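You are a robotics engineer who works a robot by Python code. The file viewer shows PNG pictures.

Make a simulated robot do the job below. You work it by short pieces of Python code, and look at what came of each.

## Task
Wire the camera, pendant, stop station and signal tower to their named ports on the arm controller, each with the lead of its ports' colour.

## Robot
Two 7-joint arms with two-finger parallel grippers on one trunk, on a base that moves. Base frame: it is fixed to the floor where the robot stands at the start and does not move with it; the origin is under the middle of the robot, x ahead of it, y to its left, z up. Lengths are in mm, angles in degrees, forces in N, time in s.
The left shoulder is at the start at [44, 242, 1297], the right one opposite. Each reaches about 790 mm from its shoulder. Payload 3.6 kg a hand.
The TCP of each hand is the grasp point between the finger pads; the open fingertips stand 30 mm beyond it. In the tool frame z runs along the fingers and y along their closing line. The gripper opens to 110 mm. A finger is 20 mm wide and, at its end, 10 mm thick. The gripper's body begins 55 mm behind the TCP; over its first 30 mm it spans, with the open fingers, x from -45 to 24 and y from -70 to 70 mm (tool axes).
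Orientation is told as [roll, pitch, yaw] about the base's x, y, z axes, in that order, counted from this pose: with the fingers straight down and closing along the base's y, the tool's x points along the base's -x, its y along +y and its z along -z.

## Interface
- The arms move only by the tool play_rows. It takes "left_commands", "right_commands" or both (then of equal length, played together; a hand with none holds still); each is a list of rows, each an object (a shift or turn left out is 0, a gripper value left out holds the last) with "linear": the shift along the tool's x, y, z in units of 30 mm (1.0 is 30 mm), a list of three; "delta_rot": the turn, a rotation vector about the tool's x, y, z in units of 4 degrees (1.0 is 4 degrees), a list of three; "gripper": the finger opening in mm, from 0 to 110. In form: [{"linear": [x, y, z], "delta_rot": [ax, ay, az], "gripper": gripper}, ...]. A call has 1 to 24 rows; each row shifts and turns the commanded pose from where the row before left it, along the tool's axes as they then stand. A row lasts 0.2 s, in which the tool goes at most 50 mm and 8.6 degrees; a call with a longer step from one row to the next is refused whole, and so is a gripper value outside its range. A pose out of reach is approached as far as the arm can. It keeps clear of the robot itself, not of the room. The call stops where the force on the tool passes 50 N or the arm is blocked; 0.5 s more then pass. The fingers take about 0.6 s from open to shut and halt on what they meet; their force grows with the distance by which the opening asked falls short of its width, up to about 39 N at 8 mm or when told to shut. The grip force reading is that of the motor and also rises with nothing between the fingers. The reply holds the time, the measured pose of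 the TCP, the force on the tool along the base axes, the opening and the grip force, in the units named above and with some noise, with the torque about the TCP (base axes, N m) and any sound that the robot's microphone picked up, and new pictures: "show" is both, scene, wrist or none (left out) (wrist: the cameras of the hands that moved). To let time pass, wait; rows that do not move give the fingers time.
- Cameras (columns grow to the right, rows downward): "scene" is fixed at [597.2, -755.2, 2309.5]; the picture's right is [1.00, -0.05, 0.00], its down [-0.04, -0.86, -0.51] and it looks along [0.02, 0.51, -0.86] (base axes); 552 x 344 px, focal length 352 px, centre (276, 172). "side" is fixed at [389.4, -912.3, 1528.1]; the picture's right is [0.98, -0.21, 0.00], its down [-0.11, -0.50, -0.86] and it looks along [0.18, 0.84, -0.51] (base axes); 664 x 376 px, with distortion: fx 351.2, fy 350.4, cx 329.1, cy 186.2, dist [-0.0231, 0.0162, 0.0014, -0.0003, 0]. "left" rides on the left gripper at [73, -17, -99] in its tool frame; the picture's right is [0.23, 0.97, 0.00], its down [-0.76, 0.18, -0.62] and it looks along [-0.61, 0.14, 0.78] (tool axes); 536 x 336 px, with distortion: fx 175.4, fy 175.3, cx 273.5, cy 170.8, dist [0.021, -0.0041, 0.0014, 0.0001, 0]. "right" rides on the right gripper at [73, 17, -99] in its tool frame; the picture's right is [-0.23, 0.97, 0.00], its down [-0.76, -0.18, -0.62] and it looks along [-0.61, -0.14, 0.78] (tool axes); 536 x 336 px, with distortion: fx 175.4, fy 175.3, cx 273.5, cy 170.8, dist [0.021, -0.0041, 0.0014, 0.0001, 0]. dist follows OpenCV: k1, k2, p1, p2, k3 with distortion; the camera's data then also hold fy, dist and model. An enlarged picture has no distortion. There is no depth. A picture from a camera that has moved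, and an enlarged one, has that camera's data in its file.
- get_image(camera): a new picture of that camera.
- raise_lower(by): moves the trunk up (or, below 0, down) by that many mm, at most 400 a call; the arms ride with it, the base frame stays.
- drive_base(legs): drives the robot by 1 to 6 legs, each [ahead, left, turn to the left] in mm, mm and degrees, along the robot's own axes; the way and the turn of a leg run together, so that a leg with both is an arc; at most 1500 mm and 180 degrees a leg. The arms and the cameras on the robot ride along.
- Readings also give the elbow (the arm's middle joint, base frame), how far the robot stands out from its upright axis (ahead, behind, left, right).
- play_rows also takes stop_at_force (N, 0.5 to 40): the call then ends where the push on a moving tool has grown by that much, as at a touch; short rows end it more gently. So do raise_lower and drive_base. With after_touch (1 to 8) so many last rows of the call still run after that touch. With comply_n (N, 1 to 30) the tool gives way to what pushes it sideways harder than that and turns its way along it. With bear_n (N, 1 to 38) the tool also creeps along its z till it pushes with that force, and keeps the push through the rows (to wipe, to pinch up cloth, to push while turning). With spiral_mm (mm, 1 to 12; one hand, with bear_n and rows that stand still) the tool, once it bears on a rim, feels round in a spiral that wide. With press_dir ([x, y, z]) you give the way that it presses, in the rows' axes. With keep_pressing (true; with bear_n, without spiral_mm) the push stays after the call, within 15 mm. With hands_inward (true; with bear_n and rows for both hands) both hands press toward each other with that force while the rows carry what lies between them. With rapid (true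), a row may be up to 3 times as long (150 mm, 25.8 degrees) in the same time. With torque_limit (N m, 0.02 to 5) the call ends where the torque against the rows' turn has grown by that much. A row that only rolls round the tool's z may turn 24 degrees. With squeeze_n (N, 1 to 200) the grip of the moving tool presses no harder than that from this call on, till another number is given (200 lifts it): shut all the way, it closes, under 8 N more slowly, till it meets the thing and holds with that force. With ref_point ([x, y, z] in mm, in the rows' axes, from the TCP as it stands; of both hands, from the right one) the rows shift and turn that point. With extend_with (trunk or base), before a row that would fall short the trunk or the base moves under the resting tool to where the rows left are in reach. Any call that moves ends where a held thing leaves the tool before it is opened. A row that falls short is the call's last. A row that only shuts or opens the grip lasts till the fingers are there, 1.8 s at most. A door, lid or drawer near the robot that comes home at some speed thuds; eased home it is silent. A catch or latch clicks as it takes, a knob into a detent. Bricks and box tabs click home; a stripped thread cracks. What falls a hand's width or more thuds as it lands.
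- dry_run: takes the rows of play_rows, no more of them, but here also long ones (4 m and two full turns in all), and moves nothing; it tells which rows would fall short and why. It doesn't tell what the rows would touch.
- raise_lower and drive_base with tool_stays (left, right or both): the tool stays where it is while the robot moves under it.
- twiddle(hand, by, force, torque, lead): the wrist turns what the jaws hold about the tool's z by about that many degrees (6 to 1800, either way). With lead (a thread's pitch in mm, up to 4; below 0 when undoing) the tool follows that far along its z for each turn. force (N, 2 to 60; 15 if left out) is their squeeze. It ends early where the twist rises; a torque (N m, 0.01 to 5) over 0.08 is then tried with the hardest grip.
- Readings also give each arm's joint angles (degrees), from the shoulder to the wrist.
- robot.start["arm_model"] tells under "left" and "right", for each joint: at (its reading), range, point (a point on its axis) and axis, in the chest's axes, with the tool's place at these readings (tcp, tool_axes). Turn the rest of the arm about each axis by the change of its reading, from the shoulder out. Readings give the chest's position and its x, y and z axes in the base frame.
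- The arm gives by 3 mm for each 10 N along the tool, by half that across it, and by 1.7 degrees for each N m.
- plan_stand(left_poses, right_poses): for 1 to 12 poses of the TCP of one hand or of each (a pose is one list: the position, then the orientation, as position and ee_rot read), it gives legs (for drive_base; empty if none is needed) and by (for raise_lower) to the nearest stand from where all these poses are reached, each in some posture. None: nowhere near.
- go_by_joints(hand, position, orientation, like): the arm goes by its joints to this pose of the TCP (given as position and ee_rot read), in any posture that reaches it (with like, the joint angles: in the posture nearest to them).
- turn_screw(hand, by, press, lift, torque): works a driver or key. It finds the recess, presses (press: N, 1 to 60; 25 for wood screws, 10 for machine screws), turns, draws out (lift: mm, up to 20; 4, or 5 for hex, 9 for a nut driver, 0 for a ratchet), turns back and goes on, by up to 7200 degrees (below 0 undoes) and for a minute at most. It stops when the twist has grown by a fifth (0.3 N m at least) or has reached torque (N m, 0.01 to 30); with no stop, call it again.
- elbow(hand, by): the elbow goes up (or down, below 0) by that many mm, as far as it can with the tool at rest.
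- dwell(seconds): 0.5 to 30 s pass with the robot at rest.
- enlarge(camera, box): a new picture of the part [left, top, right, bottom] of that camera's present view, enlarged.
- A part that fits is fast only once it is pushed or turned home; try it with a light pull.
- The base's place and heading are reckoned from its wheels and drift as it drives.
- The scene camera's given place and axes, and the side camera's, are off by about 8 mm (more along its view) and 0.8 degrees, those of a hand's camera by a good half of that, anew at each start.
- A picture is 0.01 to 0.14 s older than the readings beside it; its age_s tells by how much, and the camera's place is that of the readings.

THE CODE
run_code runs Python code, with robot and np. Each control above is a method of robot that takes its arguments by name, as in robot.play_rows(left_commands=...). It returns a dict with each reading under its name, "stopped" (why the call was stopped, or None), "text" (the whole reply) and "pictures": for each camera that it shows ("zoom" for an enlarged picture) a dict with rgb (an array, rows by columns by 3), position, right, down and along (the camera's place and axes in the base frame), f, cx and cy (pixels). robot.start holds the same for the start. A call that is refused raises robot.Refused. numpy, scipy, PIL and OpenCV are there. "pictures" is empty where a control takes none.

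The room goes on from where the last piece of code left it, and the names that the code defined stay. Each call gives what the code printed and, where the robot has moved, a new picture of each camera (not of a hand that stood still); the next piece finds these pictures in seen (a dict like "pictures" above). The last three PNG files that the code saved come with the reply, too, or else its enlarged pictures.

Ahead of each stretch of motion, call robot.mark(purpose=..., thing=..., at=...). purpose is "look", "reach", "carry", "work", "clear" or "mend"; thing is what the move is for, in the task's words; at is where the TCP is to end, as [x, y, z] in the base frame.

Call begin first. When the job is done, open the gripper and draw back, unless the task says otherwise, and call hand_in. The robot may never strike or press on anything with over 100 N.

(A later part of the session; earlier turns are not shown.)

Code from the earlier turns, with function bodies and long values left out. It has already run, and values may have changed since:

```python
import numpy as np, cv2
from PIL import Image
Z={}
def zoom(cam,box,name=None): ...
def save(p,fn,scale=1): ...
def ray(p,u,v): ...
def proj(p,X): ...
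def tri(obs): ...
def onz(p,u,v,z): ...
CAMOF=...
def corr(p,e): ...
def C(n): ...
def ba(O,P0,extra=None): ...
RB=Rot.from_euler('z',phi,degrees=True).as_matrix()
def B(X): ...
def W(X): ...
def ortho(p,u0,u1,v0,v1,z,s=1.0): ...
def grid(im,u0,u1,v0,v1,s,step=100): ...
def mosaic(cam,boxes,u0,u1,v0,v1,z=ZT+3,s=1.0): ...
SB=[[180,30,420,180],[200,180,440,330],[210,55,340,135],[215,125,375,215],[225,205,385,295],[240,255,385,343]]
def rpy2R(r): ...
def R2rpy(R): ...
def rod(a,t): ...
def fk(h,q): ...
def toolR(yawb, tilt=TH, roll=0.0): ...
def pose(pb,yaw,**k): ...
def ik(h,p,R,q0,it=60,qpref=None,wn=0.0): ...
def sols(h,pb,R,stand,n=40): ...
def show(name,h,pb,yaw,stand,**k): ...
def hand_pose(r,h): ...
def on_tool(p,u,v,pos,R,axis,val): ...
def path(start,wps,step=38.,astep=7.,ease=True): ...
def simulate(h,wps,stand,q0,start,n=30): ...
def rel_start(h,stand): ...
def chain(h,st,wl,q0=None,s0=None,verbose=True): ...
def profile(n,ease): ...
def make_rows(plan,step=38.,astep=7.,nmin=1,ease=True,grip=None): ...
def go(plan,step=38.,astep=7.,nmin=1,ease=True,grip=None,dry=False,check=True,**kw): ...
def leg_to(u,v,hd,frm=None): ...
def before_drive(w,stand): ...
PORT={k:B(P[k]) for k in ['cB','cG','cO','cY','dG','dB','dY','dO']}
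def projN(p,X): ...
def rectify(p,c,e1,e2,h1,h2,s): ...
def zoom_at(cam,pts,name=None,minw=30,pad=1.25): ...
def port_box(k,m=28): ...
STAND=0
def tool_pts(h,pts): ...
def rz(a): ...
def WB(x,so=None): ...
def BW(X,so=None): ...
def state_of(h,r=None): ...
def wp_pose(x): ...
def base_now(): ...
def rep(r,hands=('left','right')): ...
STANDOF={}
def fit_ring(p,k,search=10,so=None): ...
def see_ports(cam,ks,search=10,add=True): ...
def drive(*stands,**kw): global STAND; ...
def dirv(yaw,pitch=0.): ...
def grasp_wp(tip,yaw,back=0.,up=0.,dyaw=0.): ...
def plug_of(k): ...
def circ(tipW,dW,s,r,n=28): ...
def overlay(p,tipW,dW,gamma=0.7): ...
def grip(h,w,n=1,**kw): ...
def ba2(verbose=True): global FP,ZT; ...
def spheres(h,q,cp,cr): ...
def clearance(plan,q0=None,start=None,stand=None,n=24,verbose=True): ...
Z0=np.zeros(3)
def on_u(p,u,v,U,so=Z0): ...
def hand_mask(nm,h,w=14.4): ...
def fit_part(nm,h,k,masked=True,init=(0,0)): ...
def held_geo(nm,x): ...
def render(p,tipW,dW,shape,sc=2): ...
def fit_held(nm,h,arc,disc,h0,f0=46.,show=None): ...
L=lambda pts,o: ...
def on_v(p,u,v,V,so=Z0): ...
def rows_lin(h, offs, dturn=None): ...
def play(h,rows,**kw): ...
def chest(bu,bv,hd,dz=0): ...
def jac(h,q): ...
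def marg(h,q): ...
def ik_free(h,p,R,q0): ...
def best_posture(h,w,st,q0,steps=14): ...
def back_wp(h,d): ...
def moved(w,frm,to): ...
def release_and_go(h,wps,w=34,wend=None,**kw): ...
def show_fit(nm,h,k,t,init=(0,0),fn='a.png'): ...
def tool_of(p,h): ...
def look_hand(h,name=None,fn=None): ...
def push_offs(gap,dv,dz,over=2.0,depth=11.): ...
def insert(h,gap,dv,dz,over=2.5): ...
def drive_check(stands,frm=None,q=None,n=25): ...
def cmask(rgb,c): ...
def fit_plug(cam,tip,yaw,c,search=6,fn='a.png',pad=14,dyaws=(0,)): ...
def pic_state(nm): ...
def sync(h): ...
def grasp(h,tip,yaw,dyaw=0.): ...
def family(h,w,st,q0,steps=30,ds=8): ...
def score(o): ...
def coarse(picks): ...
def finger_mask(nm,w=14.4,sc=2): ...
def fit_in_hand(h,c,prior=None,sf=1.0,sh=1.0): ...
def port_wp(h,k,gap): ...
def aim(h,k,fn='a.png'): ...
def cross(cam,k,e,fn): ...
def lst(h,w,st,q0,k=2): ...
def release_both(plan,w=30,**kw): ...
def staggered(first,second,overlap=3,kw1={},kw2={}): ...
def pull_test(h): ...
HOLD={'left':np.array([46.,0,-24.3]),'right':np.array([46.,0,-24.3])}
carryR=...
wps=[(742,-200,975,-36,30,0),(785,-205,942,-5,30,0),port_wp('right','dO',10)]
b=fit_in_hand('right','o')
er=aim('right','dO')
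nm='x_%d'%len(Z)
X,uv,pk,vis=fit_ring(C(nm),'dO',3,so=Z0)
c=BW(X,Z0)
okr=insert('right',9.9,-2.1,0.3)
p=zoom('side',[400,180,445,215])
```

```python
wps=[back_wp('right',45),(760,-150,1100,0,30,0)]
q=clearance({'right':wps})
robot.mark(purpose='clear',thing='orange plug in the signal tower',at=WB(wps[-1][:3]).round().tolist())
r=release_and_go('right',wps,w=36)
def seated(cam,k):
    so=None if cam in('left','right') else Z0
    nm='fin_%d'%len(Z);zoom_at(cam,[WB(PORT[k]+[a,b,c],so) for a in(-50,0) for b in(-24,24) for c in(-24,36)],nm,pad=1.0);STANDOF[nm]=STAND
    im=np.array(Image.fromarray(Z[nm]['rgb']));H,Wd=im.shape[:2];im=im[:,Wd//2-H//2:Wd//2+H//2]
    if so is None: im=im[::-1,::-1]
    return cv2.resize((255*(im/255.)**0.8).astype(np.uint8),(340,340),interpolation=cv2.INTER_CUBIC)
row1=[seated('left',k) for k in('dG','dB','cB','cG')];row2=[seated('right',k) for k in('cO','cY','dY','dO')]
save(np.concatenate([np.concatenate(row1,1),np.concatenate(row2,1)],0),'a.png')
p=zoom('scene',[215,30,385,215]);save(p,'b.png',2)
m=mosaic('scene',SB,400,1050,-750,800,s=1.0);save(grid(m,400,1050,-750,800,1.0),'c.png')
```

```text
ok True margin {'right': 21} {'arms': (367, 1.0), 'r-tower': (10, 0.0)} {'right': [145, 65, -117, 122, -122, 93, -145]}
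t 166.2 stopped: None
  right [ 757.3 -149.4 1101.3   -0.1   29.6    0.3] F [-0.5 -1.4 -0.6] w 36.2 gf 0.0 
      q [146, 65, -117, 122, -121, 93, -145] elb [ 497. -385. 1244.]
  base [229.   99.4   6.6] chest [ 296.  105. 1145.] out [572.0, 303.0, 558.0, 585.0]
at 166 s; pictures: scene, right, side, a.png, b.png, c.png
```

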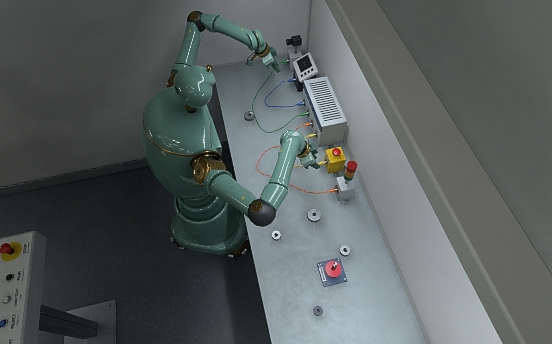

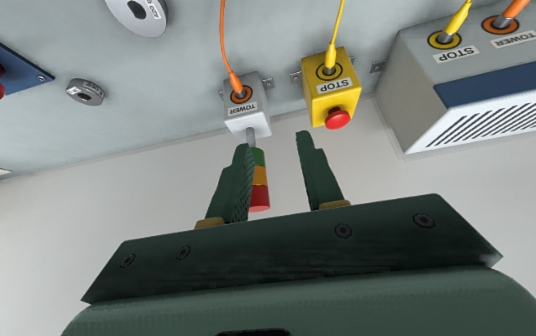

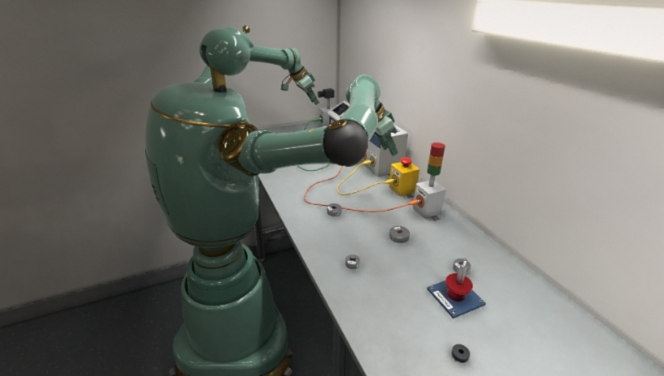

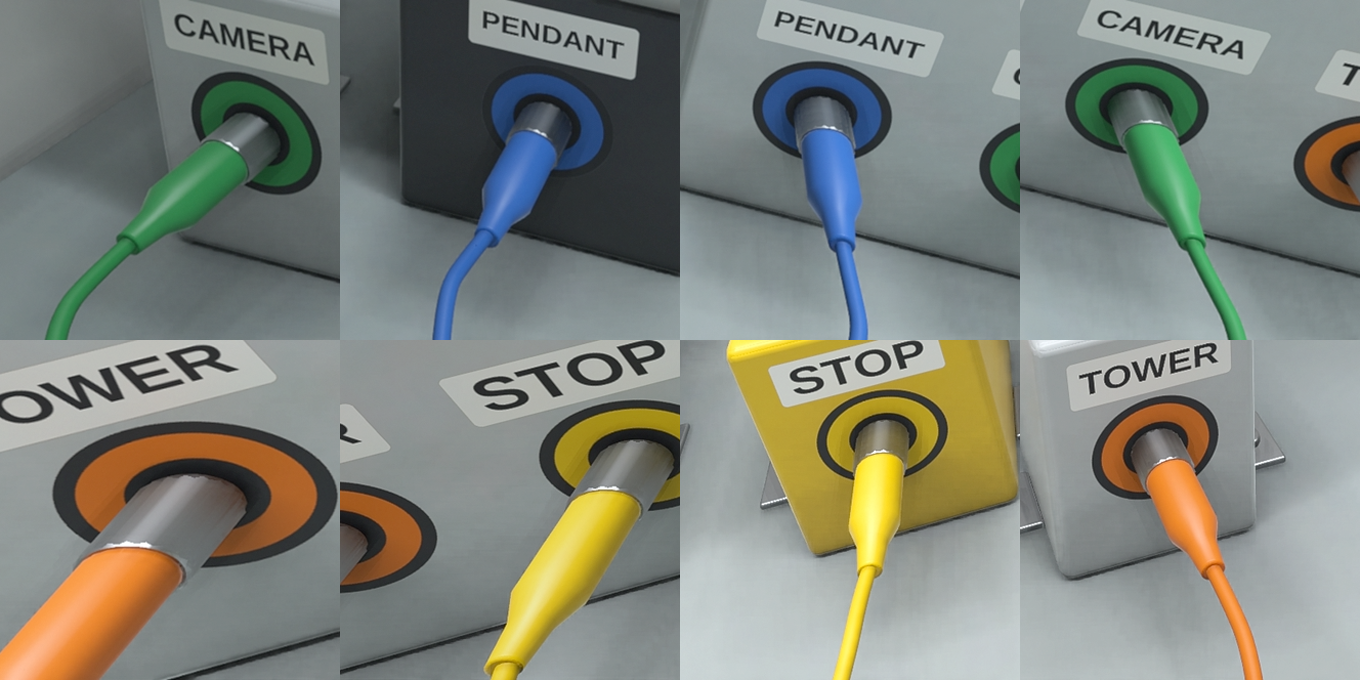

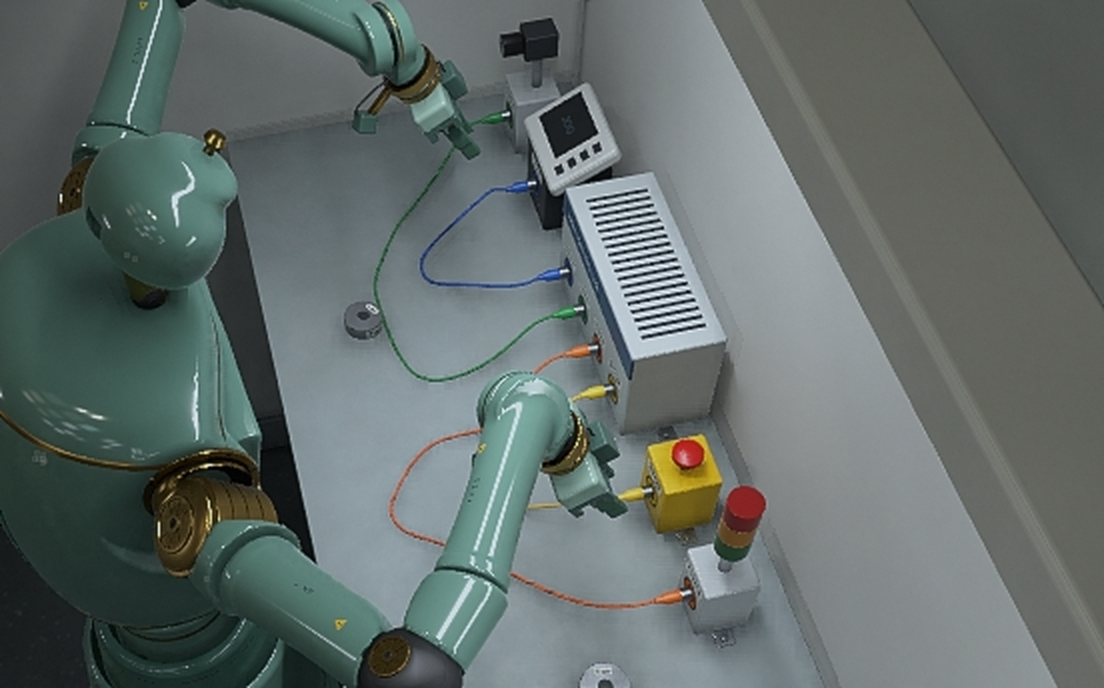

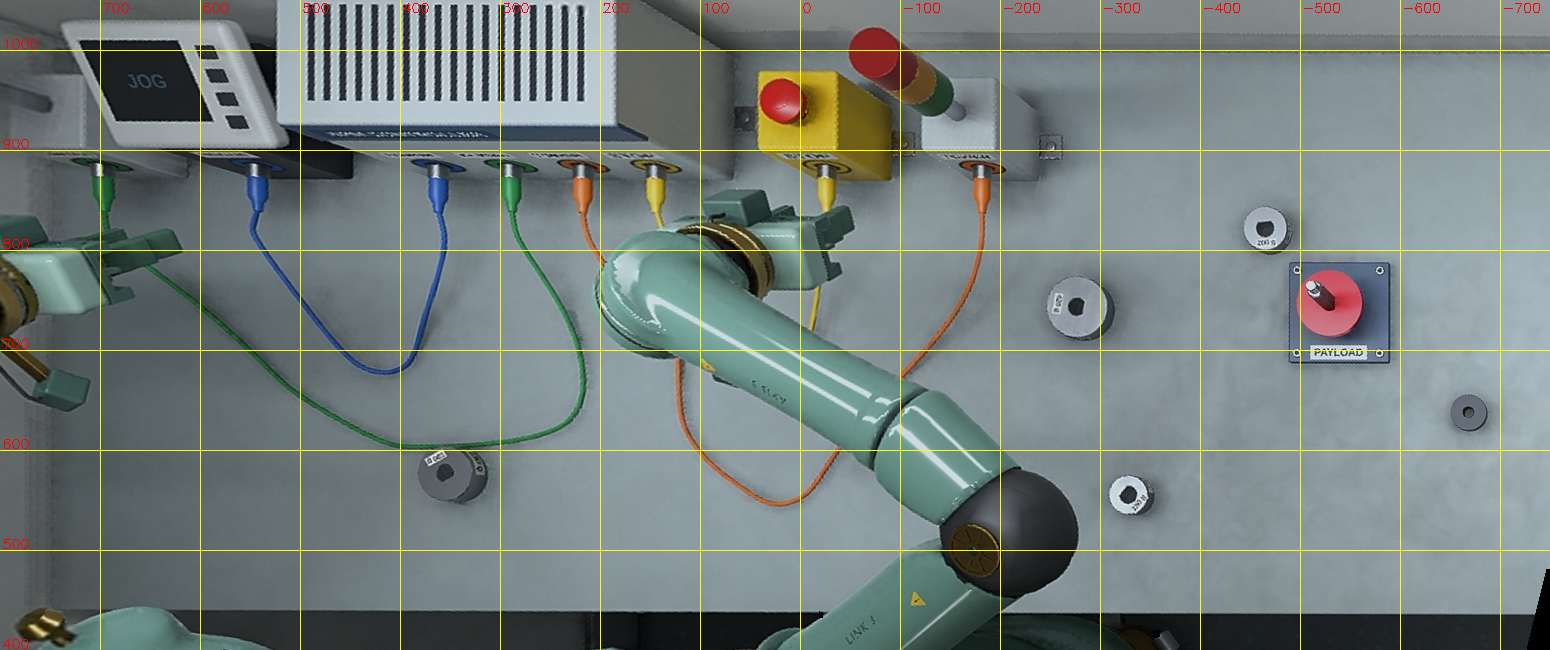

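```python
from PIL import Image
a = robot.get_image(camera="scene"); b = robot.get_image(camera="side")
print(b["text"][:1500])
Image.fromarray(np.asarray(a["pictures"]["scene"]["rgb"]).astype('uint8')).resize((1104,688), Image.LANCZOS).save("final_scene.png")
Image.fromarray(np.asarray(b["pictures"]["side"]["rgb"]).astype('uint8')).resize((1328,752), Image.LANCZOS).save("final_side.png")
```

```text
taken
at 166 s; pictures: final_scene.png, final_side.png
```

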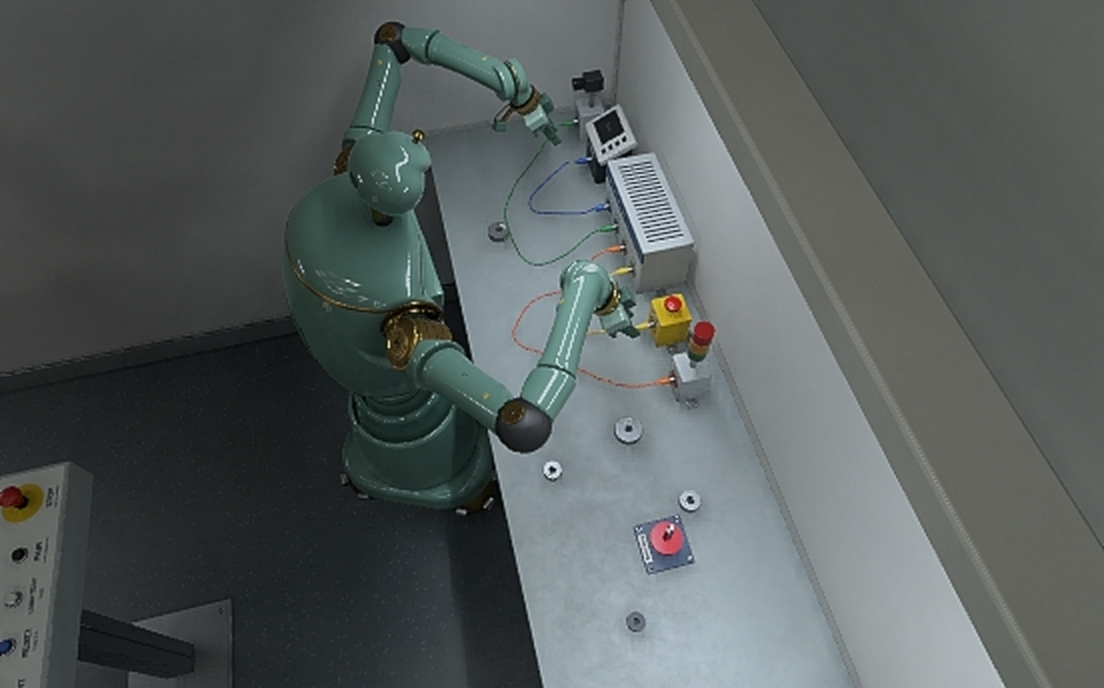

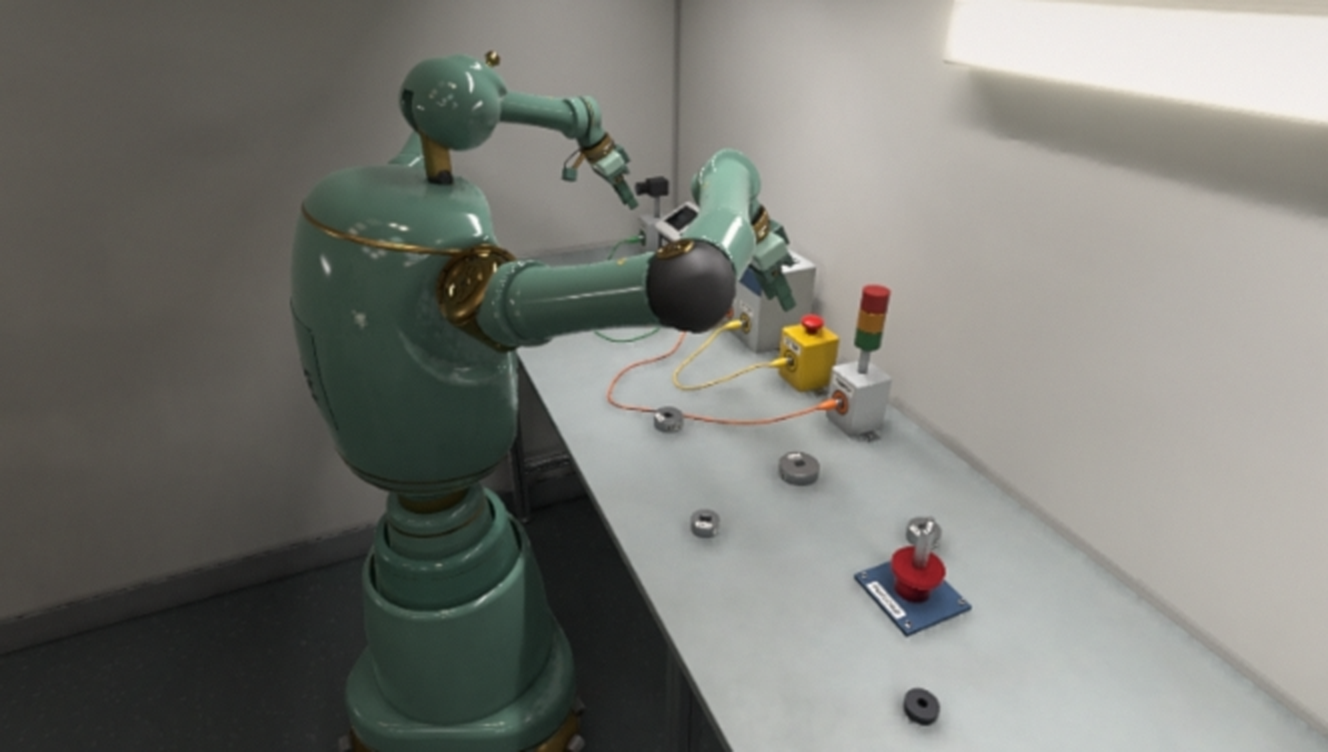

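Request:
hand_in()

```text
Handed in.
```

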